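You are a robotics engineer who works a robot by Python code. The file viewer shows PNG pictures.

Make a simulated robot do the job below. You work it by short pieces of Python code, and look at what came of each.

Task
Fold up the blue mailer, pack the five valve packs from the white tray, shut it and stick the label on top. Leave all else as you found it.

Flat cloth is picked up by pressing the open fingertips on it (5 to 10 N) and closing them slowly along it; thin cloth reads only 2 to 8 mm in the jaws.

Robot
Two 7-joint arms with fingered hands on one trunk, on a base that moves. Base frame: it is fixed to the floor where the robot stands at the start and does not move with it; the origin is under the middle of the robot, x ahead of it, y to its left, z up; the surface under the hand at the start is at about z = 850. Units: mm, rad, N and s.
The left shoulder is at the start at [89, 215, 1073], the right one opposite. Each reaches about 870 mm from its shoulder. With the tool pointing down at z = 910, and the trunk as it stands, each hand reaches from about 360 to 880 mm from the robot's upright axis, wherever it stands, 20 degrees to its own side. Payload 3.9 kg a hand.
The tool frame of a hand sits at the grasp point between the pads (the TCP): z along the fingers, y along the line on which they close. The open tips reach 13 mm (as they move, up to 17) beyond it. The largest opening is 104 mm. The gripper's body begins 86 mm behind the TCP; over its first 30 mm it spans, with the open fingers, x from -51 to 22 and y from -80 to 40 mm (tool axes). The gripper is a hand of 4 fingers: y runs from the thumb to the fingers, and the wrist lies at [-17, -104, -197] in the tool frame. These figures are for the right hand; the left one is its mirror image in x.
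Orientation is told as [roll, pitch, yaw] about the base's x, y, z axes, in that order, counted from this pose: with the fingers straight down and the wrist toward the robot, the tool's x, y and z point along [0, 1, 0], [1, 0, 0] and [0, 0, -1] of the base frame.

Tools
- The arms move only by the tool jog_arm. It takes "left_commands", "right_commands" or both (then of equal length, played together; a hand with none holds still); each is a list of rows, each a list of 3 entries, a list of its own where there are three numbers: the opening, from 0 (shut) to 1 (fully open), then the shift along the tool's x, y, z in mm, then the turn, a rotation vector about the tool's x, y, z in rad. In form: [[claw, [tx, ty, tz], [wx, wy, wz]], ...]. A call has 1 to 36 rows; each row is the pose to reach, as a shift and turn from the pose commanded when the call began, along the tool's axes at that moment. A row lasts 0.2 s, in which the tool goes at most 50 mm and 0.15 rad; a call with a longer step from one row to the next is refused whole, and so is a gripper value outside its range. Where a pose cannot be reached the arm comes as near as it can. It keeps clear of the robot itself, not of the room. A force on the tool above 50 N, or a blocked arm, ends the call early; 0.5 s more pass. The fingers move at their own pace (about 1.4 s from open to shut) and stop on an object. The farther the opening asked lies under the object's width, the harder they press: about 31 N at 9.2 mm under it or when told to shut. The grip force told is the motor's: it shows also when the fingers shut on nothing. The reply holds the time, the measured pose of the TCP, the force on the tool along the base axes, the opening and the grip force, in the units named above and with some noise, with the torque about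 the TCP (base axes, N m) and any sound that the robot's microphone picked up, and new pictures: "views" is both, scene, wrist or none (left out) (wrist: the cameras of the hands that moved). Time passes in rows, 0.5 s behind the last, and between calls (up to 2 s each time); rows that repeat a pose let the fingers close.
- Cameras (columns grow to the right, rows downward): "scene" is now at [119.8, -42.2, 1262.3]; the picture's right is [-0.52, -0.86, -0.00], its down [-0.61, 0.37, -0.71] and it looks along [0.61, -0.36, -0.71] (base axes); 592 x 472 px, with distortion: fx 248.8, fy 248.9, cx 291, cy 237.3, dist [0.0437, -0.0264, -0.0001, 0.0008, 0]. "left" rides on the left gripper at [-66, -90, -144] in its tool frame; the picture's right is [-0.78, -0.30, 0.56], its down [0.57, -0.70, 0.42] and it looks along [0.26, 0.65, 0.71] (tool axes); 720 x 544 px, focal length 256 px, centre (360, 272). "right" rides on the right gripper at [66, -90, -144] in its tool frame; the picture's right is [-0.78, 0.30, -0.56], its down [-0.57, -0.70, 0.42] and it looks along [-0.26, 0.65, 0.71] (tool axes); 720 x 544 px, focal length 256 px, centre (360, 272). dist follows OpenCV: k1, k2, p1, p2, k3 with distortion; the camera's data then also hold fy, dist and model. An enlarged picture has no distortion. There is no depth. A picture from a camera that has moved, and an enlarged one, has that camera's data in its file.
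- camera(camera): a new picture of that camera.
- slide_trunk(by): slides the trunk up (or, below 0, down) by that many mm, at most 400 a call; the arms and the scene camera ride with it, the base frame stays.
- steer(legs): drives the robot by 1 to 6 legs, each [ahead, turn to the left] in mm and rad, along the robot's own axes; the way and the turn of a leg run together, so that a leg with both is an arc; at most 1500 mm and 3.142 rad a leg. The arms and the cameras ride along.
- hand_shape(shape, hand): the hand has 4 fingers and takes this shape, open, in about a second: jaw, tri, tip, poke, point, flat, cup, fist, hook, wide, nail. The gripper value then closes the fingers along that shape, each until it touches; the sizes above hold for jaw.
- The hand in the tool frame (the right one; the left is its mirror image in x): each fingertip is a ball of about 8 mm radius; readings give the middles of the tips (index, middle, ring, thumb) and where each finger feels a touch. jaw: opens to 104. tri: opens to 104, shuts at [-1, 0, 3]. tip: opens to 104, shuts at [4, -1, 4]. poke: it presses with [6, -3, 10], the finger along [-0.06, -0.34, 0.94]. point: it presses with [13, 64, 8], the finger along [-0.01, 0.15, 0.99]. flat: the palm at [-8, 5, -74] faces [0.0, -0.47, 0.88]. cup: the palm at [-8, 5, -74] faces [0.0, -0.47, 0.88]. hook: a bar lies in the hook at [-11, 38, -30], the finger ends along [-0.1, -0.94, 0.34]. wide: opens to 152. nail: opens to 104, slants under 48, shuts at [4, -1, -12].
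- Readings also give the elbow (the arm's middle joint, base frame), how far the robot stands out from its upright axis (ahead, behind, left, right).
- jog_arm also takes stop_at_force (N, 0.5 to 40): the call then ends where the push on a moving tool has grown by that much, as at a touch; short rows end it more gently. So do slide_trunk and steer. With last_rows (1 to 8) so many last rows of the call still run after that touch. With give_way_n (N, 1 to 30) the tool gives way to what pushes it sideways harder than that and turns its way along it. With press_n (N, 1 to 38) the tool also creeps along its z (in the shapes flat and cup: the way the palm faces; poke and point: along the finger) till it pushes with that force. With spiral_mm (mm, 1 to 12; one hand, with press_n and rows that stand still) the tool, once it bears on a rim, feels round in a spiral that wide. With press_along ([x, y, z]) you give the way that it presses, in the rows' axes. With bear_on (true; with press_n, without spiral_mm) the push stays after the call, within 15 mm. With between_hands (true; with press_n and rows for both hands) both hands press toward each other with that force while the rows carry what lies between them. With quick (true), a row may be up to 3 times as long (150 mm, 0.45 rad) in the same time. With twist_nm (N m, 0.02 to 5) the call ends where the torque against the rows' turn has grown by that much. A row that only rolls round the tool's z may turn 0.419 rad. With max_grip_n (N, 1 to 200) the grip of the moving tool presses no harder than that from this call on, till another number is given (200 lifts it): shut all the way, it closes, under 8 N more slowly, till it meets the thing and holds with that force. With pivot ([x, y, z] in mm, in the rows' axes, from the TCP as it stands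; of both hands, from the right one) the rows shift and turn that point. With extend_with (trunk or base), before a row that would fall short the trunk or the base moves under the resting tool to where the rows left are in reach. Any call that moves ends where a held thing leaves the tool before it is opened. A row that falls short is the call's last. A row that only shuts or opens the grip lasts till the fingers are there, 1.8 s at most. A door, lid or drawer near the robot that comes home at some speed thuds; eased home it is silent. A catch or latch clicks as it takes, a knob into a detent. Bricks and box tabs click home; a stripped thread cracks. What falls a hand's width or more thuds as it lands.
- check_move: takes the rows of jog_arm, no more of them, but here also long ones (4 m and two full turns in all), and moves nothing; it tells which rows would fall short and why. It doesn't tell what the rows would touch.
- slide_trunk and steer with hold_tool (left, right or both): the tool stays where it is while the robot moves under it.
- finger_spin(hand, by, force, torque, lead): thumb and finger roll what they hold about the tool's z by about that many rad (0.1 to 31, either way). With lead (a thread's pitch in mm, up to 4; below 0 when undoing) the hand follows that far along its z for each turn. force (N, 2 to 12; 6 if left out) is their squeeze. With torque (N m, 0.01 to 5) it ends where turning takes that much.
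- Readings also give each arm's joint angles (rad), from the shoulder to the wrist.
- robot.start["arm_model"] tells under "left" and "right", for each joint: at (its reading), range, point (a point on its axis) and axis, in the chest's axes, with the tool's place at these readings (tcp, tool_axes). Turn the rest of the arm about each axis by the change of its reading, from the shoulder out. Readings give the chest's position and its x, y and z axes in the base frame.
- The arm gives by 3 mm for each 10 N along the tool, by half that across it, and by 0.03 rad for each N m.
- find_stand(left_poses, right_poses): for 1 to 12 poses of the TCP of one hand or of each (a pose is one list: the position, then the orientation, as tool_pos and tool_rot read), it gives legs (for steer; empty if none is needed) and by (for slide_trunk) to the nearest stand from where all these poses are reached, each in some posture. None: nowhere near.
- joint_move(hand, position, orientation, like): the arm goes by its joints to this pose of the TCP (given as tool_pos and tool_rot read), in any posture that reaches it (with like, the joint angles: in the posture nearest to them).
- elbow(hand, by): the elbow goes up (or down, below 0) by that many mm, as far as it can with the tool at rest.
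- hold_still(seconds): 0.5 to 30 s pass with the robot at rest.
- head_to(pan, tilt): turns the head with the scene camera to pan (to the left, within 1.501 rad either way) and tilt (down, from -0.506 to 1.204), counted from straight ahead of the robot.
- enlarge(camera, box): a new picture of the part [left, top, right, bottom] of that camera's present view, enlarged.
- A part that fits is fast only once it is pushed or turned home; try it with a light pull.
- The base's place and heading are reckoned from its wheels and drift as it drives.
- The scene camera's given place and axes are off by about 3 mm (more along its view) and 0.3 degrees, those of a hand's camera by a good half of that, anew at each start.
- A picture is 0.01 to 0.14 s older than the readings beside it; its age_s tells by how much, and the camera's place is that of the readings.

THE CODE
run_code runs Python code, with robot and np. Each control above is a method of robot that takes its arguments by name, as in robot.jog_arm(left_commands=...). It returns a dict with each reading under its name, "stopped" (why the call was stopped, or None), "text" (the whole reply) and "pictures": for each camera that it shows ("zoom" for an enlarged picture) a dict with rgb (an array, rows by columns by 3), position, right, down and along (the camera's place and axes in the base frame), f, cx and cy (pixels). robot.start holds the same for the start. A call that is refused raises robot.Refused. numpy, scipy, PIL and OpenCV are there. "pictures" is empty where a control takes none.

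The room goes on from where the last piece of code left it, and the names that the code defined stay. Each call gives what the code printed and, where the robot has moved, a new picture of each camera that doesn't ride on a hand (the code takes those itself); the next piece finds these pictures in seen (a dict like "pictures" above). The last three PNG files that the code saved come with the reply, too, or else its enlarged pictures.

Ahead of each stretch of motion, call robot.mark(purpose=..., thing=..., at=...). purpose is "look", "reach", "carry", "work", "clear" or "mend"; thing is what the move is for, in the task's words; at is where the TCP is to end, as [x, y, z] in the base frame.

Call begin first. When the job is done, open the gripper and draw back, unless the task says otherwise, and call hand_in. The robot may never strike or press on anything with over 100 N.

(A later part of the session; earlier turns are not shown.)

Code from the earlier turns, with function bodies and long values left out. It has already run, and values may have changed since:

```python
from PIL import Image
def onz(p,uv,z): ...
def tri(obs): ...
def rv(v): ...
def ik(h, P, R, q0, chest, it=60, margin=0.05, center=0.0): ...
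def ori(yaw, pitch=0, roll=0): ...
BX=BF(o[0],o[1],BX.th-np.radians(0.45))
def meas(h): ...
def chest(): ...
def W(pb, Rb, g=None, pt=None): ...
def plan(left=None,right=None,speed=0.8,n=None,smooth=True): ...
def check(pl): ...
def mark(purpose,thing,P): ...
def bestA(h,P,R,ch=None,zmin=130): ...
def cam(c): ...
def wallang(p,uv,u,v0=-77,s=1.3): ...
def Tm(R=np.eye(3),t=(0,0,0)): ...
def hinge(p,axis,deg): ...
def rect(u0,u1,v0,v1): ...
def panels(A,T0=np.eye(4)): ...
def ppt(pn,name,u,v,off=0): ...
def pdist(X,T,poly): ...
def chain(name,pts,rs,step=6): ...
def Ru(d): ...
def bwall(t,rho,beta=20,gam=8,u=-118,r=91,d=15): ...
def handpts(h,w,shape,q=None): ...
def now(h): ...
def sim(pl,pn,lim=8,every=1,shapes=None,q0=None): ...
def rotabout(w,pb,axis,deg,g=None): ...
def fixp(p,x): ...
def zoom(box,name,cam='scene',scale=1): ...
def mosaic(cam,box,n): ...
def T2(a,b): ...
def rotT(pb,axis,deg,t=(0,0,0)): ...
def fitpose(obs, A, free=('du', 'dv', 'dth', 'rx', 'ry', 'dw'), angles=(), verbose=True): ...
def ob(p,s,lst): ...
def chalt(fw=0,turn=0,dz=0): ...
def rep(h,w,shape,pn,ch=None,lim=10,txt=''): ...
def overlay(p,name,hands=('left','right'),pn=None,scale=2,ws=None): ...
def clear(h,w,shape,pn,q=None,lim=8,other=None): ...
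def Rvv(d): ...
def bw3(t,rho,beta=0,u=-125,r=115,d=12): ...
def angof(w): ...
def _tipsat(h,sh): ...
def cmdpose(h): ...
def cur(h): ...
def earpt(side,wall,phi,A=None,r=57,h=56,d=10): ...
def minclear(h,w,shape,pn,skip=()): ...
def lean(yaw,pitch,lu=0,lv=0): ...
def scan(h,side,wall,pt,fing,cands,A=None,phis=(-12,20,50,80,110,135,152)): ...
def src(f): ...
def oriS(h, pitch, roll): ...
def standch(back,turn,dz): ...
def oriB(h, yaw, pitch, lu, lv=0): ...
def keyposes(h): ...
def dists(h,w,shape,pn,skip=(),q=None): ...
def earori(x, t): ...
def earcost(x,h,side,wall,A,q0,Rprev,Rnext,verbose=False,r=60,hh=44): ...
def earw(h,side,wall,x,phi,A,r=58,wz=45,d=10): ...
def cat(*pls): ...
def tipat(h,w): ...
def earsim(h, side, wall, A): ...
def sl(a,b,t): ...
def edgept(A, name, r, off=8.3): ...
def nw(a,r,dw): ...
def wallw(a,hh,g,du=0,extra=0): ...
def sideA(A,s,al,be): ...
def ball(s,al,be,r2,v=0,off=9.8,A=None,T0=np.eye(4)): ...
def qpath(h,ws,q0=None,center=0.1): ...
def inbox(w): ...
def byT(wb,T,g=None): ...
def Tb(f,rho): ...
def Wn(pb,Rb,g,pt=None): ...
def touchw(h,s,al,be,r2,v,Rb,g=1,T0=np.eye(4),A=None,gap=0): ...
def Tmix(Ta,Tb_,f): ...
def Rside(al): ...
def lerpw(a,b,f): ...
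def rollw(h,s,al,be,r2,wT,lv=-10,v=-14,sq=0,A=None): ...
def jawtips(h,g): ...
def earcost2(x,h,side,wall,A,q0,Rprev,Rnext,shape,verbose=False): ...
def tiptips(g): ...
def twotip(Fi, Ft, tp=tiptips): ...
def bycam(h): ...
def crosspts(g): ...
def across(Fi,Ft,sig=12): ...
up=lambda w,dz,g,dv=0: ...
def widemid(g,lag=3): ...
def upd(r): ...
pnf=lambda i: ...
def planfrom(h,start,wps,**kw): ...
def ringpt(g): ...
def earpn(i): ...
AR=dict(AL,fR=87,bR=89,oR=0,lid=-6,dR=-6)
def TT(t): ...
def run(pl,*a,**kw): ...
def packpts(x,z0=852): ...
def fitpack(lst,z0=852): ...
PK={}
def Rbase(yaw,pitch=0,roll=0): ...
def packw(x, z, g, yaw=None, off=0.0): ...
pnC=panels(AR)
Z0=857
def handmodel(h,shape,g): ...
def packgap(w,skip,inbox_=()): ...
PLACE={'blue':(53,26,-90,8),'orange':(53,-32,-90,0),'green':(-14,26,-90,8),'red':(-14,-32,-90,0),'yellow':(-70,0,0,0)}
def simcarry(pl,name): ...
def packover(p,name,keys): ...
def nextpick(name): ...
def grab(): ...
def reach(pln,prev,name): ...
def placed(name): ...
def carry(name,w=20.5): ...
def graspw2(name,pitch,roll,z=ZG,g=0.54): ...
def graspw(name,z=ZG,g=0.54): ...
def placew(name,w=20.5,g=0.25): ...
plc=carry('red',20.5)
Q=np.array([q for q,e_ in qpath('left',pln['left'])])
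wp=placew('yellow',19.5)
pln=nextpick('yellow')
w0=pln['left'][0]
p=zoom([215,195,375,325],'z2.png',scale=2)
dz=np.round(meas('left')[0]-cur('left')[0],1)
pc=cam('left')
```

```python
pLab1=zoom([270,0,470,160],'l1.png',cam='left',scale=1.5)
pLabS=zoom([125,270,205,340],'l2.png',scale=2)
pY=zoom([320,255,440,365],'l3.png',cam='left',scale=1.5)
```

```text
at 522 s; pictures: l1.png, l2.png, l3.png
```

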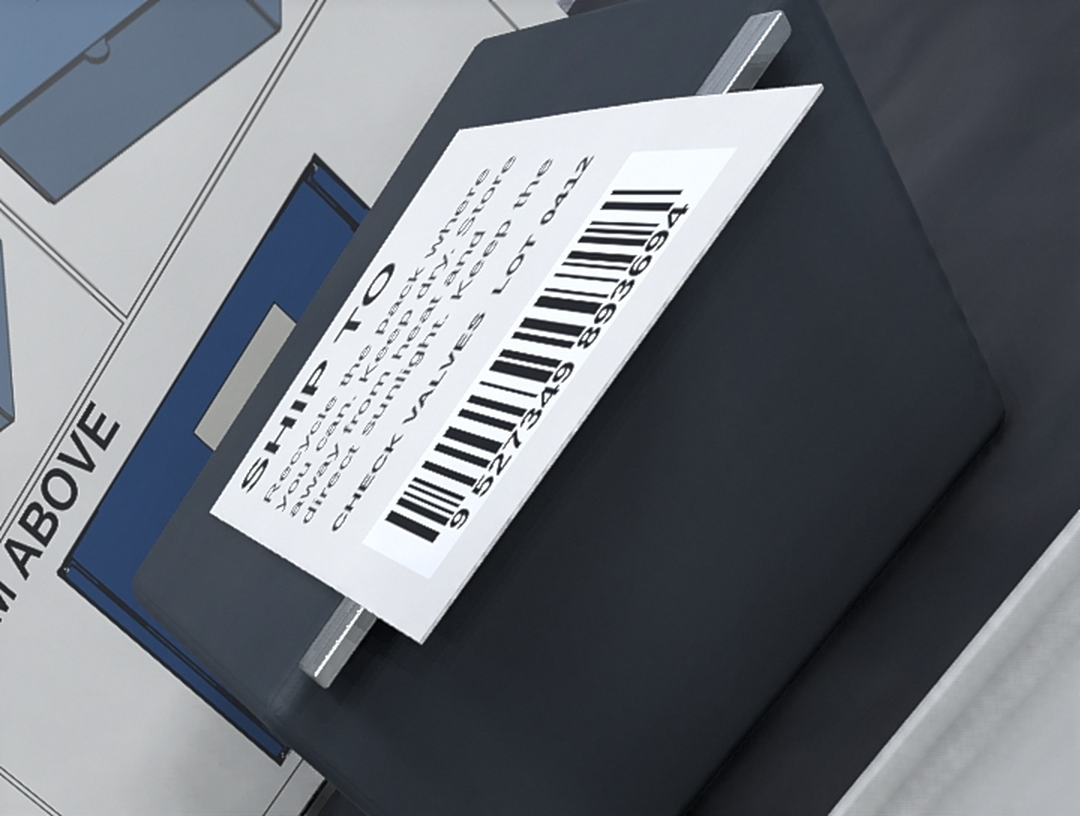

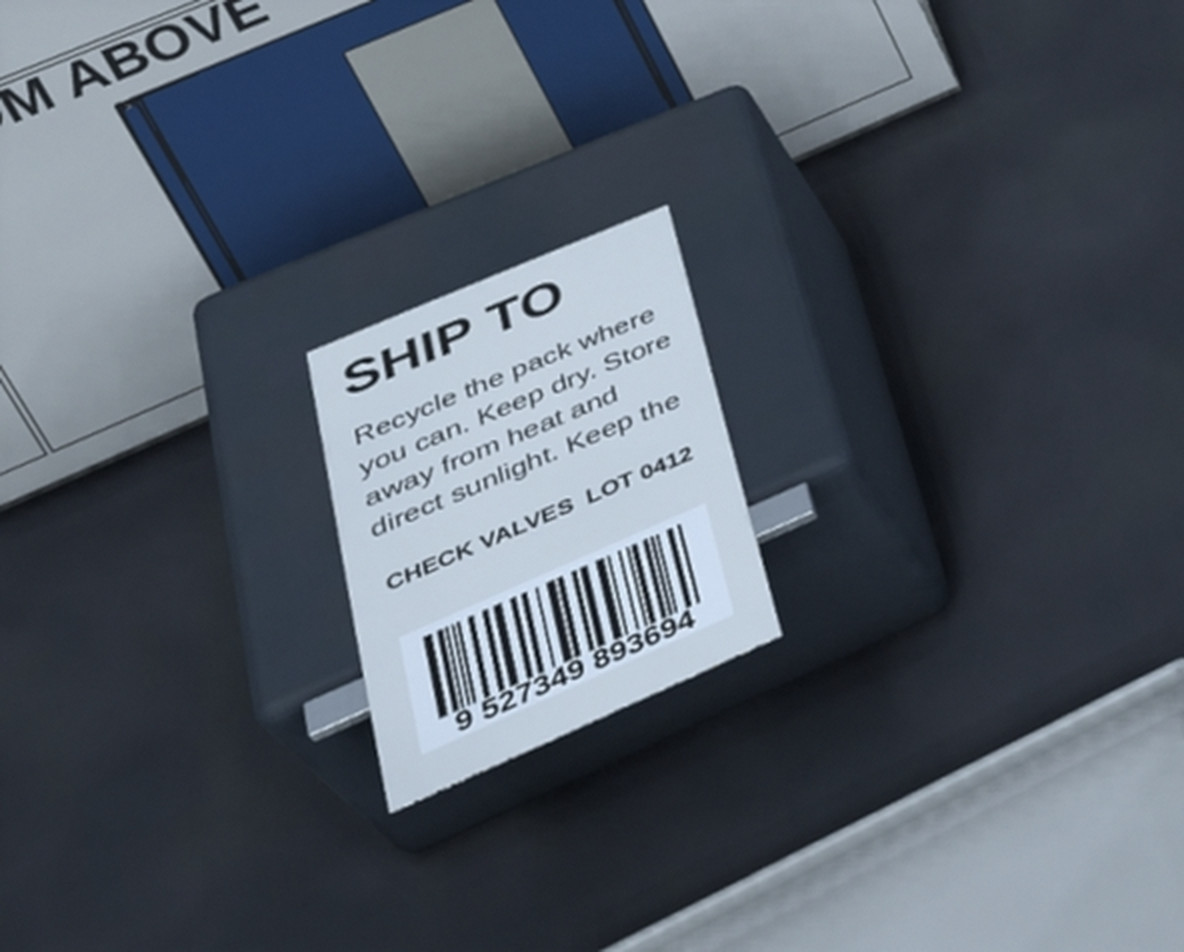

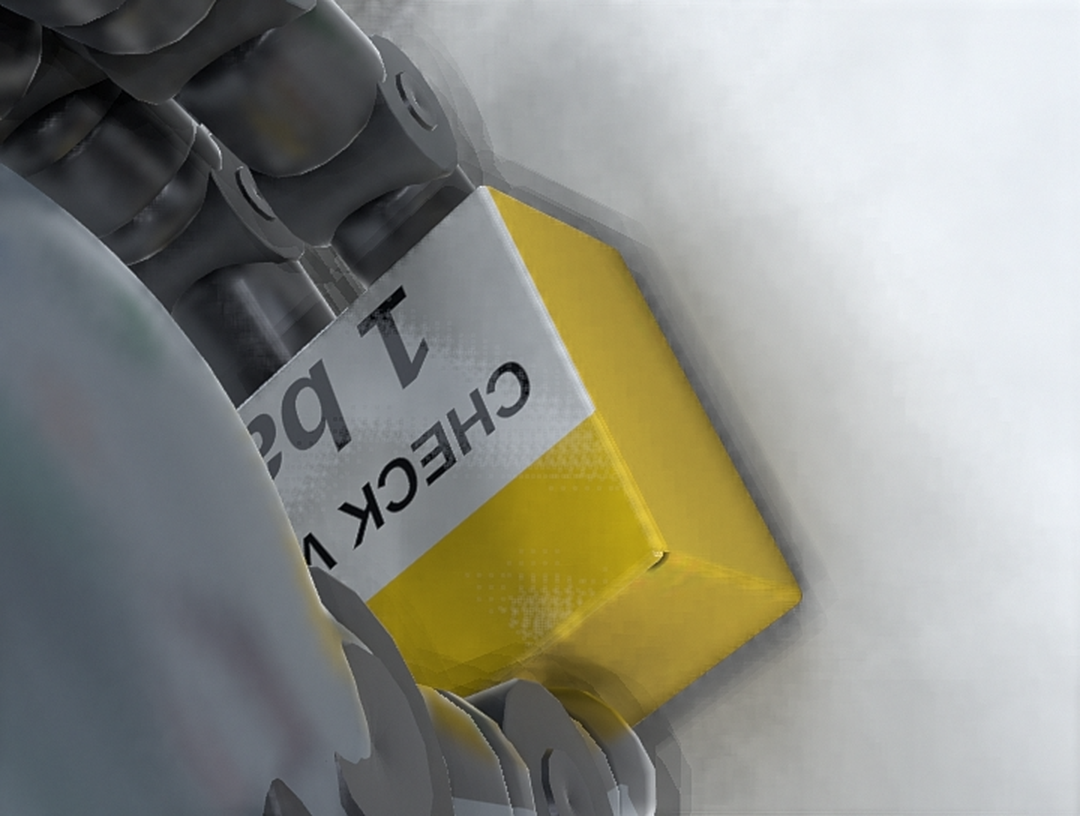

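```python
LAB={}
for k,a,b in [('FL',(422,643),(389,813)),('FR',(823,85),(783,636)),('BR',(460,130),(668,205)),('BL',(210,513),(306,352)),('barL',(326,689),(314,740)),('barR',(791,27),(817,519))]:
    o=tri([(pLab1,np.array(a)/1.5),(pLabS,np.array(b)/2)]) if 0 else None
    try: o=tri(pLab1,np.array(a)/1.5,pLabS,np.array(b)/2)
    except Exception as e: o=tri([(pLab1,np.array(a)/1.5),(pLabS,np.array(b)/2)])
    LAB[k]=o;print(k,o)
m=meas('left');wp=placew('yellow',19.8)
for uv in[(484,186),(664,556)]:
    X=onz(pY,np.array(uv)/1.5,878);t=(X-m[0])@m[1];print(X.round(1),'->',BX.inv(wp[0]+wp[1]@t).round(1))
```

```text
FL (array([539.4191937 , 145.89325111, 927.28997798]), [2.4106199151443986, 2.410619915144599])
FR (array([539.160458  ,  70.3109115 , 927.84587478]), [1.5926612804005933, 1.5926612804007156])
BR (array([654.4017252 ,  70.82545765, 927.74680892]), [1.973040903967779, 1.973040903967835])
BL (array([655.05037974, 146.98557867, 927.22968595]), [2.2437715216396636, 2.243771521639707])
barL (array([564.37669681, 158.01306321, 924.29346461]), [2.3113233030891456, 2.311323303089049])
barR (array([563.27510146,  58.85921781, 925.60317166]), [1.6680509716829315, 1.66805097168276])
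[468.7 207.4 878. ] -> [-41.5  17.   27.2]
[427.9 211.7 878. ] -> [-40.6 -23.9  27.1]
at 522 s; pictures: none, as the robot has not moved
```

```python
wp=placew('yellow',19.8)
X=np.mean([onz(pY,np.array(uv)/1.5,877) for uv in[(484,186),(664,556)]],0)
a=PK['yellow'][2];d=np.array([np.cos(a),np.sin(a)]);print(d)
PK['yellow'][:2]=X[:2]-27.5*d;print(PK['yellow'])
PLACE['yellow']=(-81,3,0,8)
def carryY():
    c=(*cur('left'),0.25);wp=placew('yellow',19.3);pb=inbox(wp)
    a=(c[0]+np.array([-4,0,42]),c[1],0.25)
    mid=W((-175,-95,122),sl(inbox(c)[1],pb[1],0.6),0.25)
    b=W((pb[0][0]-4,-8,112),pb[1],0.25)
    d=W(pb[0]+np.array([0,0,45]),pb[1],0.25);e=W(pb[0]+np.array([0,0,20]),pb[1],0.25)
    return plan(left=[a,mid,b,d,e,wp])
plc=carryY();sim(plc,pnC,lim=10);check(plc)
o=packpts(PK['yellow'],Z0);Xt=(np.array(list(o.values()))-m[0])@m[1]
for i,w in enumerate(plc['left']):
    X=BX.inv(w[0]+Xt@w[1].T);Xs=np.array([X[a]*(1-f)+X[b]*f for a in range(8) for b in range(a) for f in(0,.25,.5,.75,1)])
    print(i,X.min(0).round(0),X.max(0).round(0),min((round(float(pdist(Xs,T,poly).min()),1),k) for k,(T,poly) in pnC.items() if k!='base'))
print(packgap((*plc['left'][-1][:2],0.5),'yellow'))
```

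```text
[-0.1287956  -0.99167116]
[452.59332766 237.22502216  -1.69995069  55.          42.
  21.        ]
0 l tray/index0:-18 tray/thumb0:-18 tray/middle0:-18 tray/index1:-4 tray/middle1:-1 tray/thumb1:3  
1 l tray/index0:5 tray/thumb0:8 tray/middle0:8  
15 l iL/ring:6 sL/ring:7  
16 l base/index0:3 iL/ring:5 base/thumb0:6 table/index0:6 base/middle0:6 sL/ring:7 table/thumb0:9  [ 0.46  0.48 -1.11  1.48 -0.04 -1.12  1.23]
rows [17]
every row is in reach
left fingertips at the last pose, as now bent (base frame): [[567.0, -212.0, 863.0], [576.0, -194.0, 866.0], [553.0, -170.0, 932.0], [524.0, -179.0, 866.0]]
0 [-435. -318.   23.] [-368. -259.   44.] (317.1, 'oL')
1 [-434. -320.   49.] [-367. -261.   70.] (317.1, 'oL')
2 [-412. -304.   74.] [-346. -245.   95.] (289.8, 'oL')
3 [-383. -279.   85.] [-317. -221.  106.] (252.3, 'oL')
4 [-354. -253.   93.] [-289. -196.  114.] (214.3, 'oL')
5 [-324. -226.   99.] [-260. -171.  120.] (176.3, 'oL')
6 [-295. -200.  103.] [-232. -146.  124.] (138.7, 'oL')
7 [-265. -173.  106.] [-203. -121.  127.] (102.1, 'oL')
8 [-236. -146.  108.] [-174.  -95.  129.] (68.0, 'oL')
9 [-206. -120.  108.] [-145.  -70.  129.] (40.8, 'oL')
10 [-175.  -94.  108.] [-116.  -47.  129.] (28.5, 'sL')
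11 [-143.  -68.  106.] [-86. -23. 127.] (26.5, 'sL')
12 [-113.  -41.  101.] [-58.   2. 123.] (22.3, 'sL')
13 [-103.  -23.   73.] [-48.  19.  94.] (10.2, 'iL')
14 [-103.  -21.   39.] [-48.  21.  60.] (10.9, 'iL')
15 [-103.  -21.   17.] [-48.  21.  38.] (10.9, 'iL')
16 [-103.  -21.    6.] [-48.  21.  27.] (10.9, 'iL')
{'green': (4.6, 'index0')}
at 522 s; pictures: scene
```

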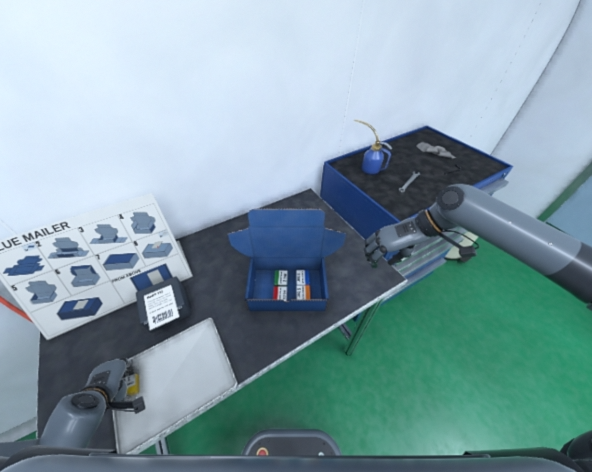

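```python
mark('carry','yellow valve pack',plc['left'][-1][0])
r=run(plc)
print(np.round(meas('left')[0]-plc['left'][-1][0],1))
p=zoom([215,195,375,325],'z2.png',scale=2)
pc=cam('left');Image.fromarray(pc['rgb']).save('l.png')
```

```text
t 525.5 stopped: None
  > left joints allow a turn about the tool's z of: [1.047, -1.571]
  left box [-71.4   3.6  19.2] F [ 0.2 -0.7  1.5] open 35.1 grip 11.9 q [ 0.59  0.56 -1.28  1.5   0.05 -1.1   1.36]
     left_touch [[-9.2, 19.9, 3.9], [11.2, 19.8, 3.5], None, [-0.3, -22.0, 2.8]]
  right box [259.5 -29.6 198.9] F [ 0.1  0.9 -0.5] open 29.3 grip 0.1 q [ 0.54  1.21 -0.66  1.78  1.88 -1.13 -1.22]
[ 1.   0.5 -0.1]
at 526 s; pictures: scene, z2.png, l.png
```

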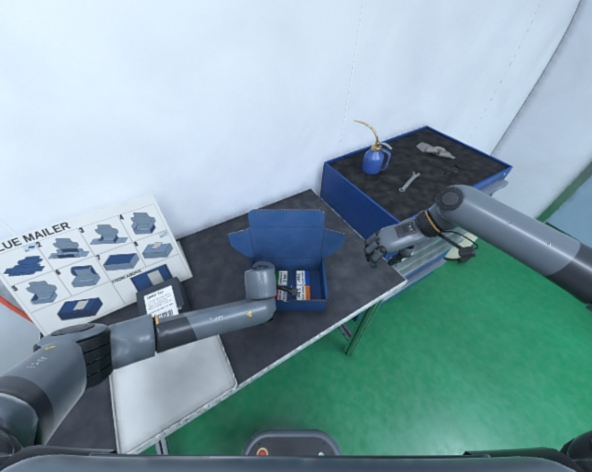

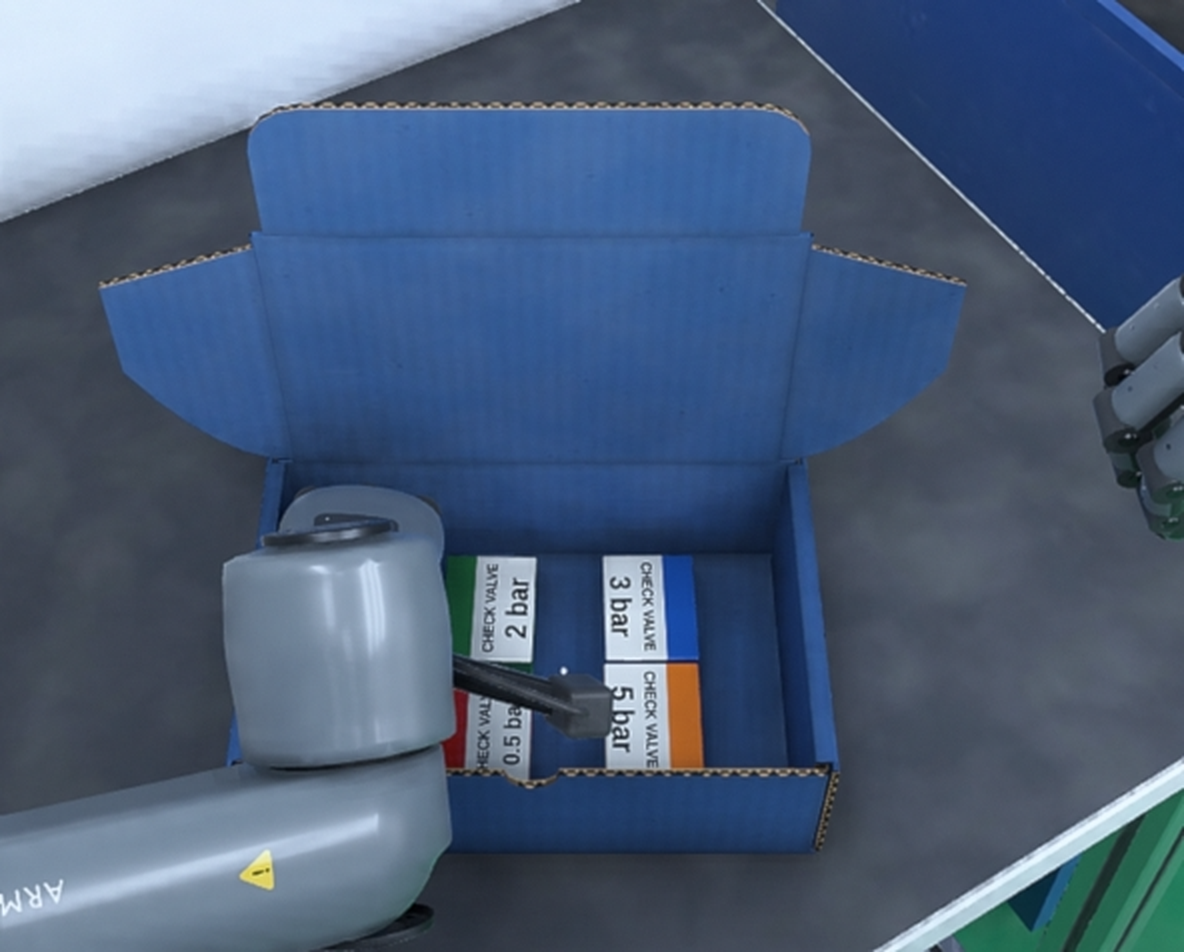

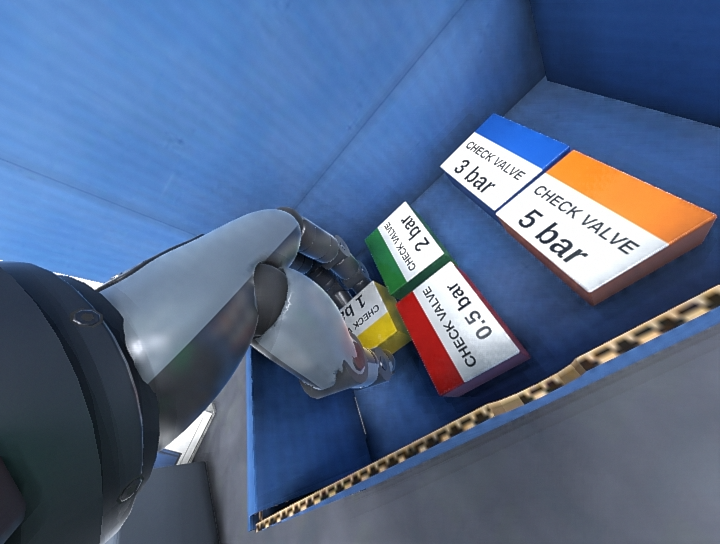

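```python
for k in('lid','tuck','front'):
    T=pnC[k][0]
print(ppt(pnC,'lid',0,153),ppt(pnC,'lid',0,304),ppt(pnC,'tuck',0,374),ppt(pnC,'front',0,-153),ppt(pnC,'front',0,-80))
```

```text
[ 0.         75.59404296 77.48699418] [  0.         73.9600976 228.4781536] [  0.          73.20263949 298.47405532] [  0.         -79.87770892  77.44549882] [  0.         -77.11359377   4.49784864]
at 526 s; pictures: none, as the robot has not moved
```

```python
for g in(0,0.3,0.5):
    nm,P_,r_=handmodel('left','tri',g)
    print(g,[(a,*np.round(b,0).tolist(),round(float(c))) for a,b,c in zip(nm,P_,r_) if g==0 or a[:5] in('thumb','index')])
def angs(al=1.5,th=0,ph=0,phR=None):
    # al: lid angle from the vertical
    return dict(AR,lid=al-(AR['back']-90),tuck=th,dL=ph,dR=ph if phR is None else phR)
def tuckw(th,al,pitch,u=-20,a=55,g=0,lu=0):
    pn=panels(angs(al,th));X=ppt(pn,'tuck',u,304+a)
    return W(X,ori(0,pitch)@rv([0,np.radians(lu),0]),g,pt=(0,0,3.5))
for dz in(0,-100):
    ch=standch(0,0,dz)
    for u,lu in((-20,0),(-40,-20),(-60,-35)):
        o=[]
        for th,pit in((0,0),(45,45),(75,68),(105,82)):
            w=tuckw(th,0,pit,u,lu=lu);b=bestA('left',w[0],w[1],ch)
            o.append(None if b is None else (round(b[0],2),b[1].round(1).tolist()))
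        print(dz,u,lu,o)
```

```text
x0', -12.0, 11.0, -3.0, 9), ('index0', -12.0, 13.0, -9.0, 9), ('index0', -12.0, 16.0, -15.0, 10), ('index1', -12.0, 16.0, -15.0, 10), ('index1', -12.0, 19.0, -21.0, 10), ('index1', -12.0, 22.0, -27.0, 11), ('index1', -12.0, 25.0, -33.0, 11), ('index1', -12.0, 28.0, -39.0, 12), ('index2', -12.0, 28.0, -39.0, 12), ('index2', -12.0, 30.0, -45.0, 12), ('index2', -12.0, 32.0, -52.0, 12), ('index2', -12.0, 34.0, -58.0, 12), ('index2', -12.0, 36.0, -65.0, 12), ('index2', -12.0, 38.0, -71.0, 12), ('index2', -12.0, 40.0, -78.0, 12), ('index2', -12.0, 42.0, -84.0, 12), ('thumb0', -0.0, -8.0, 2.0, 9), ('thumb0', -0.0, -12.0, -4.0, 9), ('thumb0', -0.0, -15.0, -10.0, 10), ('thumb0', -0.0, -18.0, -16.0, 11), ('thumb0', -0.0, -22.0, -22.0, 12), ('thumb1', -0.0, -22.0, -22.0, 12), ('thumb1', -0.0, -25.0, -28.0, 12), ('thumb1', -0.0, -28.0, -34.0, 13), ('thumb1', -0.0, -30.0, -39.0, 14), ('thumb1', -0.0, -33.0, -45.0, 14), ('thumb1', -0.0, -36.0, -51.0, 15), ('thumb2', -0.0, -36.0, -51.0, 15), ('thumb2', -0.0, -37.0, -59.0, 16), ('thumb2', -0.0, -38.0, -67.0, 17), ('thumb2', -0.0, -39.0, -76.0, 18), ('thumb2', -0.0, -40.0, -84.0, 18), ('thumb2', -0.0, -41.0, -92.0, 19), ('thumb2', -0.0, -42.0, -100.0, 20), ('middle0', 11.0, 8.0, 4.0, 8), ('middle0', 11.0, 11.0, -3.0, 9), ('middle0', 11.0, 13.0, -9.0, 9), ('middle0', 11.0, 16.0, -15.0, 10), ('middle1', 11.0, 16.0, -15.0, 10), ('middle1', 11.0, 19.0, -21.0, 10), ('middle1', 11.0, 22.0, -27.0, 11), ('middle1', 11.0, 25.0, -33.0, 11), ('middle1', 11.0, 28.0, -39.0, 12), ('middle2', 11.0, 28.0, -39.0, 12), ('middle2', 11.0, 30.0, -45.0, 12), ('middle2', 11.0, 32.0, -52.0, 12), ('middle2', 11.0, 34.0, -58.0, 12), ('middle2', 11.0, 36.0, -65.0, 12), ('middle2', 11.0, 38.0, -71.0, 12), ('middle2', 11.0, 40.0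, -78.0, 12), ('middle2', 11.0, 42.0, -84.0, 12), ('palm0', -5.0, 28.0, -96.0, 18), ('palm0', -5.0, 20.0, -101.0, 18), ('palm0', -5.0, 12.0, -107.0, 19), ('palm0', -5.0, 4.0, -112.0, 19), ('palm0', -5.0, -4.0, -118.0, 20), ('palm0', -5.0, -13.0, -123.0, 20), ('palm0', -5.0, -21.0, -129.0, 21), ('palm0', -5.0, -29.0, -134.0, 21), ('palm0', -5.0, -37.0, -140.0, 22), ('palm0', -5.0, -45.0, -145.0, 22), ('palm0', 15.0, 28.0, -96.0, 18), ('palm0', 15.0, 20.0, -101.0, 18), ('palm0', 15.0, 12.0, -107.0, 19), ('palm0', 15.0, 4.0, -112.0, 19), ('palm0', 15.0, -4.0, -118.0, 20), ('palm0', 15.0, -13.0, -123.0, 20), ('palm0', 15.0, -21.0, -129.0, 21), ('palm0', 15.0, -29.0, -134.0, 21), ('palm0', 15.0, -37.0, -140.0, 22), ('palm0', 15.0, -45.0, -145.0, 22), ('palm0', 33.0, 28.0, -96.0, 18), ('palm0', 33.0, 20.0, -101.0, 18), ('palm0', 33.0, 12.0, -107.0, 19), ('palm0', 33.0, 4.0, -112.0, 19), ('palm0', 33.0, -4.0, -118.0, 20), ('palm0', 33.0, -13.0, -123.0, 20), ('palm0', 33.0, -21.0, -129.0, 21), ('palm0', 33.0, -29.0, -134.0, 21), ('palm0', 33.0, -37.0, -140.0, 22), ('palm0', 33.0, -45.0, -145.0, 22), ('wrist0', 17.0, -58.0, -162.0, 38), ('wrist0', 17.0, -73.0, -174.0, 41), ('wrist0', 17.0, -89.0, -185.0, 45), ('wrist0', 17.0, -104.0, -197.0, 48), ('cam0', -66.0, -90.0, -144.0, 20), ('cam0', -69.0, -98.0, -153.0, 20), ('cam0', -72.0, -106.0, -162.0, 20), ('cam0', -72.0, -106.0, -162.0, 8), ('cam0', -67.0, -102.0, -163.0, 8), ('cam0', -62.0, -99.0, -164.0, 8), ('cam0', -56.0, -95.0, -165.0, 8), ('cam0', -51.0, -92.0, -166.0, 8), ('cam0', -46.0, -88.0, -167.0, 8), ('cam0', -41.0, -84.0, -168.0, 8), ('cam0', -36.0, -81.0, -169.0, 8), ('cam0', -30.0, -77.0, -170.0, 8), ('cam0', -25.0, -74.0, -171.0, 8), ('cam0', -20.0, -70.0, -172.0, 8), ('ring0', 30.0, -7.0, -51.0, 8), ('ring0', 30.0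, -2.0, -47.0, 9), ('ring0', 31.0, 4.0, -42.0, 9), ('ring0', 31.0, 9.0, -38.0, 10), ('ring1', 31.0, 9.0, -38.0, 10), ('ring1', 32.0, 16.0, -41.0, 10), ('ring1', 32.0, 24.0, -43.0, 11), ('ring1', 33.0, 31.0, -46.0, 12), ('ring2', 33.0, 31.0, -46.0, 12), ('ring2', 33.0, 32.0, -53.0, 12), ('ring2', 34.0, 34.0, -59.0, 12), ('ring2', 34.0, 36.0, -66.0, 12), ('ring2', 34.0, 37.0, -73.0, 12), ('ring2', 35.0, 38.0, -79.0, 12), ('ring2', 35.0, 40.0, -86.0, 12)]
0.3 [('index0', -12.0, 23.0, 4.0, 8), ('index0', -12.0, 25.0, -3.0, 9), ('index0', -12.0, 27.0, -9.0, 9), ('index0', -12.0, 28.0, -15.0, 10), ('index1', -12.0, 28.0, -15.0, 10), ('index1', -12.0, 30.0, -21.0, 10), ('index1', -12.0, 32.0, -27.0, 11), ('index1', -12.0, 34.0, -33.0, 11), ('index1', -12.0, 36.0, -39.0, 12), ('index2', -12.0, 36.0, -39.0, 12), ('index2', -12.0, 37.0, -45.0, 12), ('index2', -12.0, 38.0, -52.0, 12), ('index2', -12.0, 39.0, -58.0, 12), ('index2', -12.0, 39.0, -65.0, 12), ('index2', -12.0, 40.0, -71.0, 12), ('index2', -12.0, 41.0, -78.0, 12), ('index2', -12.0, 42.0, -84.0, 12), ('thumb0', -0.0, -23.0, 2.0, 9), ('thumb0', -0.0, -26.0, -4.0, 9), ('thumb0', -0.0, -28.0, -10.0, 10), ('thumb0', -0.0, -31.0, -16.0, 11), ('thumb0', -0.0, -33.0, -22.0, 12), ('thumb1', -0.0, -33.0, -22.0, 12), ('thumb1', -0.0, -35.0, -28.0, 12), ('thumb1', -0.0, -36.0, -34.0, 13), ('thumb1', -0.0, -38.0, -39.0, 14), ('thumb1', -0.0, -40.0, -45.0, 14), ('thumb1', -0.0, -41.0, -51.0, 15), ('thumb2', -0.0, -41.0, -51.0, 15), ('thumb2', -0.0, -41.0, -59.0, 16), ('thumb2', -0.0, -42.0, -67.0, 17), ('thumb2', -0.0, -42.0, -76.0, 18), ('thumb2', -0.0, -42.0, -84.0, 18), ('thumb2', -0.0, -42.0, -92.0, 19), ('thumb2', -0.0, -42.0, -100.0, 20)]
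0.5 [('index0', -12.0, 34.0, 4.0, 8), ('index0', -12.0, 35.0, -3.0, 9), ('index0', -12.0, 36.0, -9.0, 9), ('index0', -12.0, 37.0, -15.0, 10), ('index1', -12.0, 37.0, -15.0, 10), ('index1', -12.0, 38.0, -21.0, 10), ('index1', -12.0, 39.0, -27.0, 11), ('index1', -12.0, 40.0, -33.0, 11), ('index1', -12.0, 41.0, -39.0, 12), ('index2', -12.0, 41.0, -39.0, 12), ('index2', -12.0, 41.0, -45.0, 12), ('index2', -12.0, 41.0, -52.0, 12), ('index2', -12.0, 42.0, -58.0, 12), ('index2', -12.0, 42.0, -65.0, 12), ('index2', -12.0, 42.0, -71.0, 12), ('index2', -12.0, 42.0, -78.0, 12), ('index2', -12.0, 42.0, -84.0, 12), ('thumb0', -0.0, -34.0, 2.0, 9), ('thumb0', -0.0, -35.0, -4.0, 9), ('thumb0', -0.0, -37.0, -10.0, 10), ('thumb0', -0.0, -39.0, -16.0, 11), ('thumb0', -0.0, -40.0, -22.0, 12), ('thumb1', -0.0, -40.0, -22.0, 12), ('thumb1', -0.0, -41.0, -29.0, 12), ('thumb1', -0.0, -42.0, -36.0, 13), ('thumb1', -0.0, -44.0, -44.0, 14), ('thumb1', -0.0, -45.0, -51.0, 15), ('thumb2', -0.0, -45.0, -51.0, 15), ('thumb2', -0.0, -44.0, -59.0, 16), ('thumb2', -0.0, -44.0, -67.0, 17), ('thumb2', -0.0, -43.0, -76.0, 18), ('thumb2', -0.0, -43.0, -84.0, 18), ('thumb2', -0.0, -42.0, -92.0, 19), ('thumb2', -0.0, -42.0, -100.0, 20)]
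0 -20 0 [(np.float64(0.7), [1.2, 0.8, -1.3, 1.8, 0.7, -1.3, 1.4]), (np.float64(0.68), [0.1, 0.3, -0.8, 1.8, -1.0, -0.9, 1.3]), (np.float64(0.82), [0.2, 0.4, -0.9, 1.6, -1.7, -1.0, 2.0]), (np.float64(0.66), [0.4, 0.4, -1.1, 1.3, -1.8, -1.3, 2.3])]
0 -40 -20 [(np.float64(0.67), [0.6, 0.5, -0.5, 1.8, 0.5, -1.3, 0.9]), (np.float64(0.62), [0.2, 0.7, -0.8, 1.9, -0.9, -0.6, 1.8]), (np.float64(0.44), [0.3, 0.8, -1.0, 1.6, -1.7, -0.9, 2.6]), (np.float64(0.21), [0.3, 0.6, -1.0, 1.3, -2.0, -1.1, 2.8])]
0 -60 -35 [(np.float64(0.66), [0.4, 0.4, -0.3, 1.9, 0.6, -1.2, 0.8]), (np.float64(0.72), [0.0, 0.5, -0.5, 1.8, -1.0, -0.1, 1.9]), (np.float64(0.54), [-0.2, 0.1, -0.1, 1.9, 2.2, -0.4, -1.7]), (np.float64(0.38), [-0.1, 0.0, 0.0, 1.5, 2.5, -0.9, -2.2])]
-100 -20 0 [(np.float64(0.64), [1.5, 0.9, -1.4, 1.9, 1.0, -1.3, 1.4]), (np.float64(0.49), [0.3, 0.3, -0.7, 2.0, -0.7, -1.1, 1.0]), (np.float64(0.68), [0.1, 0.4, -0.8, 1.8, -1.5, -0.8, 1.7]), (np.float64(0.82), [0.2, 0.4, -0.8, 1.6, -1.9, -1.0, 2.1])]
-100 -40 -20 [(np.float64(0.58), [0.9, 0.8, -0.7, 1.9, 0.8, -1.3, 1.2]), (np.float64(0.37), [0.3, 0.7, -0.7, 2.1, -0.5, -0.8, 1.4]), (np.float64(0.63), [0.1, 0.6, -0.6, 1.9, -1.7, -0.4, 2.3]), (np.float64(0.42), [0.4, 0.8, -1.0, 1.7, -1.8, -1.0, 2.6])]
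-100 -60 -35 [(np.float64(0.58), [0.6, 0.5, -0.3, 1.9, 0.7, -1.4, 0.9]), (np.float64(0.47), [0.3, 1.0, -0.7, 2.0, -0.6, -0.4, 2.0]), (np.float64(0.34), [-0.1, 0.3, -0.3, 2.2, 1.3, -0.1, -0.7]), (np.float64(0.49), [-0.1, 0.1, -0.0, 1.9, 2.4, -0.6, -2.0])]
at 526 s; pictures: none, as the robot has not moved
```

```python
def flapw(h,ph,al,eta,dl,d=42,s=113,g=0,th=52,back=0):
    sg=-1 if h=='left' else 1;nm='dL' if sg<0 else 'dR'
    pn=panels(angs(al,th,ph));T=pn[nm][0][:3,:3]
    ed=T@np.array([sg,0,0.]);es=T@np.array([0,1,0.]);no=-T[:,2]
    e=np.radians(eta);z=-(np.cos(e)*ed+np.sin(e)*es);R=np.column_stack([np.cross(no,z),no,z])@rv([np.radians(dl),0,0])
    X=ppt(pn,nm,sg*(110.5+d),153+s)-back*z
    return W(X,R,g,pt=(0,0,3.5))
def flapkeys(eta0=45,dmax=22,amax=54,etaend=75):
    K=[(0,1,eta0,0),(15,1,eta0,-6),(30,1,eta0,-4),(50,2,eta0,3),(70,3,eta0,12),(86,6,eta0+2,dmax-2),(93,14,eta0+7,dmax)]
    for al in(26,40,amax): K.append((93,al,eta0+7+(etaend-eta0-7)*(al-14)/(amax-14),dmax))
    return K
def simkeys(K,q0,ch=None,lim=10,**kw):
    ch=ch or chest();qs=dict(q0)
    for k in K:
        ws={h:flapw(h,*k,**kw) for h in qs};ep={}
        for h in qs: qs[h],ep[h],er=ik(h,ws[h][0],ws[h][1],qs[h],ch,center=0.1)
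        pn=panels(angs(k[1],52,k[0]));pn={a:b for a,b in pn.items() if a not in('dL','dR')}
        for h in qs:
            o='left' if h=='right' else 'right'
            print(np.round(k).astype(int).tolist(),h[0],np.round(qs[h],1),'SHORT %.0f'%ep[h] if ep[h]>1 else '',clear(h,ws[h],'tri',pn,qs[h],lim,handpts(o,ws[o],'tri',qs[o])))
K=flapkeys()
q0={}
for h in('left','right'):
    w=flapw(h,*K[0]);b=bestA(h,w[0],w[1]);print(h,b);q0[h]=b[1]
simkeys(K,q0,lim=14)
```

```text
left (np.float64(0.8299202665765192), array([ 0.23498404,  0.42849027, -0.12612433,  1.68142767,  0.98074618,
       -0.98487719,  0.41286933]), array([-320.14062876, -382.92171031,  282.42489401]))
right (np.float64(0.8027760964224833), array([ 0.24332099,  0.48229327, -0.24391282,  1.7104939 ,  0.94777495,
       -0.8968091 ,  0.53329951]), array([ 361.17574089, -379.22651775,  288.11073401]))
[0, 1, 45, 0] l [ 0.2  0.4 -0.1  1.7  1.  -1.   0.4]  
[0, 1, 45, 0] r [ 0.2  0.5 -0.3  1.7  1.  -0.9  0.5]  
[15, 1, 45, -6] l [ 0.   0.3 -0.2  1.9  0.4 -0.8  0.8]  
[15, 1, 45, -6] r [ 0.1  0.3 -0.3  1.9  0.3 -0.8  1. ]  
[30, 1, 45, -4] l [-0.   0.2 -0.3  1.9  0.  -0.8  1.2]  
[30, 1, 45, -4] r [-0.   0.2 -0.3  1.9 -0.1 -0.8  1.3]  
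[50, 2, 45, 3] l [-0.1  0.1 -0.3  1.9 -0.4 -0.9  1.5]  
[50, 2, 45, 3] r [-0.1  0.  -0.4  1.9 -0.5 -0.9  1.6]  
[70, 3, 45, 12] l [-0.1  0.  -0.4  1.9 -0.6 -1.   1.9]  
[70, 3, 45, 12] r [-0.1 -0.  -0.5  1.8 -0.6 -1.1  2. ]  
[86, 6, 47, 20] l [-0.1 -0.  -0.5  1.8 -0.7 -1.1  2.1]  hand/fore:7
[86, 6, 47, 20] r [-0.1 -0.  -0.5  1.8 -0.7 -1.2  2.2]  hand/fore:7
[93, 14, 52, 22] l [-0.1 -0.  -0.5  1.8 -0.8 -1.1  2.3]  hand/fore:-18
[93, 14, 52, 22] r [-0.1 -0.  -0.6  1.8 -0.9 -1.1  2.4]  hand/fore:-18
[93, 26, 59, 22] l [-0.3 -0.  -0.5  1.8 -1.  -0.9  2.5]  hand/fore:-3 tuck/thumb2:14
[93, 26, 59, 22] r [-0.2 -0.  -0.6  1.8 -1.  -1.   2.6]  hand/fore:-3 tuck/thumb2:14
[93, 40, 67, 22] l [-0.4 -0.  -0.5  1.7 -1.2 -0.7  2.7]  tuck/thumb2:4 tuck/thumb1:8
[93, 40, 67, 22] r [-0.3 -0.  -0.6  1.7 -1.2 -0.8  2.8]  tuck/thumb2:4 tuck/thumb1:8
[93, 54, 75, 22] l [-0.5 -0.3 -0.2  1.6 -1.7 -0.3  3. ] SHORT 31 tuck/thumb2:-7 tuck/thumb1:0 oL/ring:8 front/ring:10 sL/ring:10 fL/ring:11 sL/middle0:11
[93, 54, 75, 22] r [-0.6 -0.3 -0.3  1.6 -1.8 -0.4  3. ] SHORT 43 tuck/thumb2:-7 tuck/thumb1:0 oR/ring:8 front/ring:10 sR/ring:10 fR/ring:11 sR/middle0:11
at 526 s; pictures: none, as the robot has not moved
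```

```python
def flapw(h,ph,al,eta,dl,d=46,s=108,g=0,th=52,back=0):
    sg=-1 if h=='left' else 1;nm='dL' if sg<0 else 'dR'
    pn=panels(angs(al,th,ph));T=pn[nm][0][:3,:3]
    ed=T@np.array([sg,0,0.]);es=T@np.array([0,1,0.]);ni=T[:,2]
    e=np.radians(eta);z=-(np.cos(e)*ed+np.sin(e)*es);R=np.column_stack([np.cross(ni,z),ni,z])@rv([np.radians(dl),0,0])
    X=ppt(pn,nm,sg*(110.5+d),153+s)-back*z
    return W(X,R,g,pt=(0,0,3.5))
def allA(h,w,ch=None):
    ch=ch or chest();out=[]
    for q3 in(0,-0.7,-1.4):
        for q5,q7 in((1.5,-1.5),(0,1),(2.3,-2.5),(-1.5,2),(1,0),(0,-2.5)):
            q0=np.array([0.2-0.7*q3,0.6,q3,1.7,q5,-0.9,q7]);q,ep,er=ik(h,w[0],w[1],q0,ch,it=50,center=0.1)
            if ep<1 and er<0.01 and not any(np.abs(q-o).max()<0.5 for o in out): out.append(q)
    return out
for dz in(0,-100):
  ch=standch(0,0,dz)
  for eta in(25,40,55):
    for dl in(10,22):
        w=flapw('right',0,1,eta,dl);print(dz,eta,dl,[q.round(1).tolist() for q in allA('right',w,ch)])
  for k in[(45,2,40,10),(92,12,40,0),(92,42,45,0)]:
        w=flapw('right',*k);print(dz,k,[q.round(1).tolist() for q in allA('right',w,ch)])
```

```text
0 25 10 []
0 25 22 [[1.3, 0.1, 2.1, 0.5, -0.8, -1.9, 2.6], [1.4, 0.6, -2.3, 0.5, -2.7, -1.6, 2.6], [0.9, 0.6, -1.1, 0.5, -0.6, 1.6, -0.4]]
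0 40 10 []
0 40 22 [[0.7, 0.6, -0.4, 1.1, 1.7, -1.7, -2.9], [1.4, -0.1, 2.0, 0.7, -0.9, -1.9, 2.6], [1.6, 0.6, -2.5, 0.8, -2.7, -1.3, 2.7], [1.0, 0.8, -1.4, 0.8, -0.6, 1.4, -0.3]]
0 55 10 [[1.0, 0.5, -0.7, 0.8, 1.7, -1.8, -2.9], [1.4, 0.0, 1.8, 0.4, -1.0, -1.9, 2.9], [1.3, 0.6, -1.8, 0.4, -0.5, 1.6, -0.2]]
0 55 22 [[0.8, 0.7, -0.6, 1.3, 1.6, -1.6, -2.7], [1.4, -0.3, 1.8, 0.9, -0.9, -1.9, 2.7], [1.3, 0.8, -1.7, 0.9, -0.6, 1.3, -0.1]]
0 (45, 2, 40, 10) [[0.3, 0.7, -0.3, 1.8, 1.5, -1.2, -2.2], [0.7, 1.1, -1.2, 1.5, -0.7, 0.7, 0.3], [1.7, 0.9, -2.4, 1.4, -2.5, -0.7, 2.8], [0.7, 1.1, -0.9, 1.8, 2.0, -0.7, -2.3], [1.5, 1.1, -2.3, 1.7, 0.6, 0.6, -0.6]]
0 (92, 12, 40, 0) [[-0.1, 0.4, -0.5, 2.0, 0.5, -0.6, -1.5], [0.3, 1.0, -1.0, 1.9, -0.7, -0.2, 0.3], [1.1, 1.1, -1.7, 2.1, 2.7, 0.6, -2.5], [0.1, 0.8, -0.6, 1.8, -2.2, 0.3, 1.7], [0.6, 1.1, -1.3, 1.8, -1.0, -0.3, 0.9], [0.1, 0.8, -0.8, 2.0, -0.1, -0.3, -0.5]]
0 (92, 42, 45, 0) [[-0.1, 0.7, -0.8, 1.9, 1.3, 0.3, -2.4], [-0.4, -0.1, -0.2, 1.5, -1.2, 0.7, -0.6], [0.1, 0.8, -0.9, 1.6, -2.3, -0.5, 1.4], [-0.3, 0.4, -0.6, 1.7, -0.1, 0.3, -1.3], [0.7, 0.9, -1.7, 1.6, -1.6, -0.9, 1.2]]
-100 25 10 [[1.5, 0.5, -2.3, 0.3, -2.7, -1.9, 2.8], [1.2, 0.6, -1.6, 0.4, -0.3, 1.9, -0.4]]
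-100 25 22 [[0.7, 0.6, -0.2, 1.2, 1.9, -1.8, -2.8], [1.7, 0.8, -2.3, 0.9, -2.7, -1.5, 2.7], [1.0, 0.9, -1.1, 0.9, -0.6, 1.6, -0.2]]
-100 40 10 [[1.0, 0.6, -0.5, 0.9, 1.9, -1.9, -2.8], [1.7, 0.5, -2.5, 0.6, -2.8, -1.7, 2.9], [1.3, 0.7, -1.5, 0.6, -0.5, 1.8, -0.2]]
-100 40 22 [[0.8, 0.7, -0.4, 1.3, 1.8, -1.7, -2.7], [1.8, -0.0, 2.3, 0.9, -1.3, -1.9, 2.6], [1.9, 0.7, -2.5, 1.0, -2.7, -1.4, 2.8], [1.2, 1.0, -1.4, 1.0, -0.6, 1.4, -0.1]]
-100 55 10 [[1.1, 0.7, -0.7, 1.0, 1.9, -1.9, -2.7], [1.7, 0.0, 2.4, 0.6, -1.5, -2.0, 2.8], [1.4, 0.8, -1.8, 0.7, -0.5, 1.7, -0.1]]
-100 55 22 [[0.9, 0.8, -0.6, 1.4, 1.7, -1.7, -2.5], [1.8, -0.2, 2.1, 1.0, -1.3, -1.9, 2.7], [1.5, 1.0, -1.8, 1.1, -0.5, 1.3, 0.0]]
-100 (45, 2, 40, 10) [[0.4, 0.8, -0.3, 1.9, 1.6, -1.2, -2.0], [0.9, 1.3, -1.2, 1.6, -0.6, 0.7, 0.5], [0.8, 1.3, -0.8, 1.9, 2.1, -0.8, -2.1]]
-100 (92, 12, 40, 0) [[-0.0, 0.5, -0.5, 2.3, 0.4, -0.8, -1.2], [0.5, 1.2, -1.1, 2.2, -0.3, -0.4, 0.2], [1.8, 1.2, -2.1, 2.3, 2.8, 0.6, -2.2], [0.1, 0.7, -0.3, 2.0, -2.2, 0.6, 1.7], [0.9, 1.3, -1.5, 2.1, -0.7, -0.4, 0.8], [0.2, 1.0, -0.8, 2.2, 0.1, -0.5, -0.4]]
-100 (92, 42, 45, 0) [[-0.3, 0.4, -0.5, 2.2, 0.6, -0.2, -2.0], [-0.4, 0.1, -0.3, 1.9, -1.4, 0.4, -0.1], [0.3, 1.1, -1.0, 2.3, 2.1, 0.6, -2.7], [-0.0, 0.9, -0.6, 1.9, -2.2, -0.2, 1.3], [-0.3, 0.5, -0.6, 2.0, -0.2, 0.0, -1.1], [0.8, 1.2, -1.7, 1.9, -1.4, -0.8, 1.0], [0.8, 1.2, -1.6, 2.3, 2.1, 0.9, -2.5], [0.3, 1.1, -1.1, 1.9, -1.6, -0.6, 1.0]]
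at 526 s; pictures: none, as the robot has not moved
```

```python
def flapw(h,ph,al,eta,dl,d=46,s=110,g=0,th=52,back=0):
    sg=-1 if h=='left' else 1;nm='dL' if sg<0 else 'dR'
    pn=panels(angs(al,th,ph));T=pn[nm][0][:3,:3]
    ed=T@np.array([sg,0,0.]);es=T@np.array([0,1,0.]);no=-T[:,2]
    e=np.radians(eta);z=-(np.cos(e)*ed+np.sin(e)*es);R=np.column_stack([np.cross(no,z),no,z])@rv([np.radians(dl),0,0])
    X=ppt(pn,nm,sg*(110.5+d),153+s)-back*z
    return W(X,R,g,pt=(0,0,3.5))
def gapLR(ws,qs,shape='tri'):
    a=handpts('left',ws['left'],shape,qs['left']);b=handpts('right',ws['right'],shape,qs['right'])
    D=np.linalg.norm(a[1][:,None]-b[1][None],axis=2)-a[2][:,None]-b[2][None];i,j=np.unravel_index(D.argmin(),D.shape)
    return round(float(D.min())),a[0][i],b[0][j],BX.inv(a[1][i]).round()
for dz in(0,-100):
  ch=standch(0,0,dz)
  for eta0 in(30,45,60):
    for dl in(22,28):
        o=[]
        qs={'left':np.array([-0.1,0.1,-0.4,1.9,-0.6,-1.,1.9]),'right':np.array([-0.1,0.1,-0.4,1.9,-0.6,-1.,1.9])}
        for k in[(88,12,eta0,dl),(90,26,min(eta0+6,62),dl),(90,44,min(eta0+14,64),dl)]:
            ws={h:flapw(h,*k) for h in qs}
            for h in qs: qs[h],ep,er=ik(h,ws[h][0],ws[h][1],qs[h],ch,center=0.1)
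            o.append((gapLR(ws,qs)[0],round(ep)))
        print(dz,eta0,dl,o,qs['left'].round(1),gapLR(ws,qs)[1:])
```

```text
0 30 22 [(78, 0), (82, 78), (82, 203)] [-0.6  0.3 -0.6  1.7 -1.3 -0.7  3. ] ('wrist0', 'wrist0', array([ -89., -259.,  108.]))
0 30 28 [(105, 0), (130, 73), (130, 201)] [-0.6  0.3 -0.5  1.7 -1.3 -0.5  3. ] ('wrist0', 'wrist0', array([-113., -260.,  108.]))
0 45 22 [(25, 0), (43, 0), (82, 72)] [-0.6 -0.4 -0.1  1.6 -1.8 -0.2  3. ] ('wrist0', 'wrist0', array([ -89., -256.,  166.]))
0 45 28 [(61, 0), (73, 0), (130, 68)] [-0.6 -0.3 -0.2  1.6 -1.7 -0.1  3. ] ('wrist0', 'wrist0', array([-113., -256.,  167.]))
0 60 22 [(5, 0), (14, 0), (82, 20)] [-0.4 -0.  -0.4  1.6 -1.5 -0.6  3. ] ('fore0', 'fore0', array([ -81., -270.,  135.]))
0 60 28 [(46, 0), (50, 0), (120, 4)] [-0.5 -0.1 -0.3  1.7 -1.6 -0.3  3. ] ('fore0', 'fore0', array([-102., -270.,  134.]))
-100 30 22 [(35, 0), (65, 0), (82, 115)] [-0.3  0.4 -0.7  1.9 -1.2 -0.9  3. ] ('wrist0', 'wrist0', array([ -89., -259.,  108.]))
-100 30 28 [(69, 0), (100, 0), (130, 70)] [-0.5  0.2 -0.4  1.8 -1.4 -0.5  3. ] ('wrist0', 'wrist0', array([-113., -260.,  108.]))
-100 45 22 [(10, 0), (14, 0), (60, 0)] [-0.4  0.1 -0.5  1.9 -1.4 -0.7  2.8] ('fore0', 'fore0', array([ -71., -266.,  209.]))
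-100 45 28 [(50, 0), (50, 0), (94, 0)] [-0.5 -0.  -0.4  1.9 -1.3 -0.5  2.7] ('fore0', 'fore0', array([ -86., -267.,  212.]))
-100 60 22 [(-3, 0), (-2, 0), (40, 0)] [-0.4  0.1 -0.6  1.9 -1.2 -0.8  2.6] ('fore0', 'fore0', array([ -60., -262.,  232.]))
-100 60 28 [(40, 0), (38, 0), (72, 0)] [-0.4  0.  -0.5  2.  -1.1 -0.6  2.5] ('fore0', 'fore0', array([ -75., -263.,  238.]))
at 526 s; pictures: none, as the robot has not moved
```

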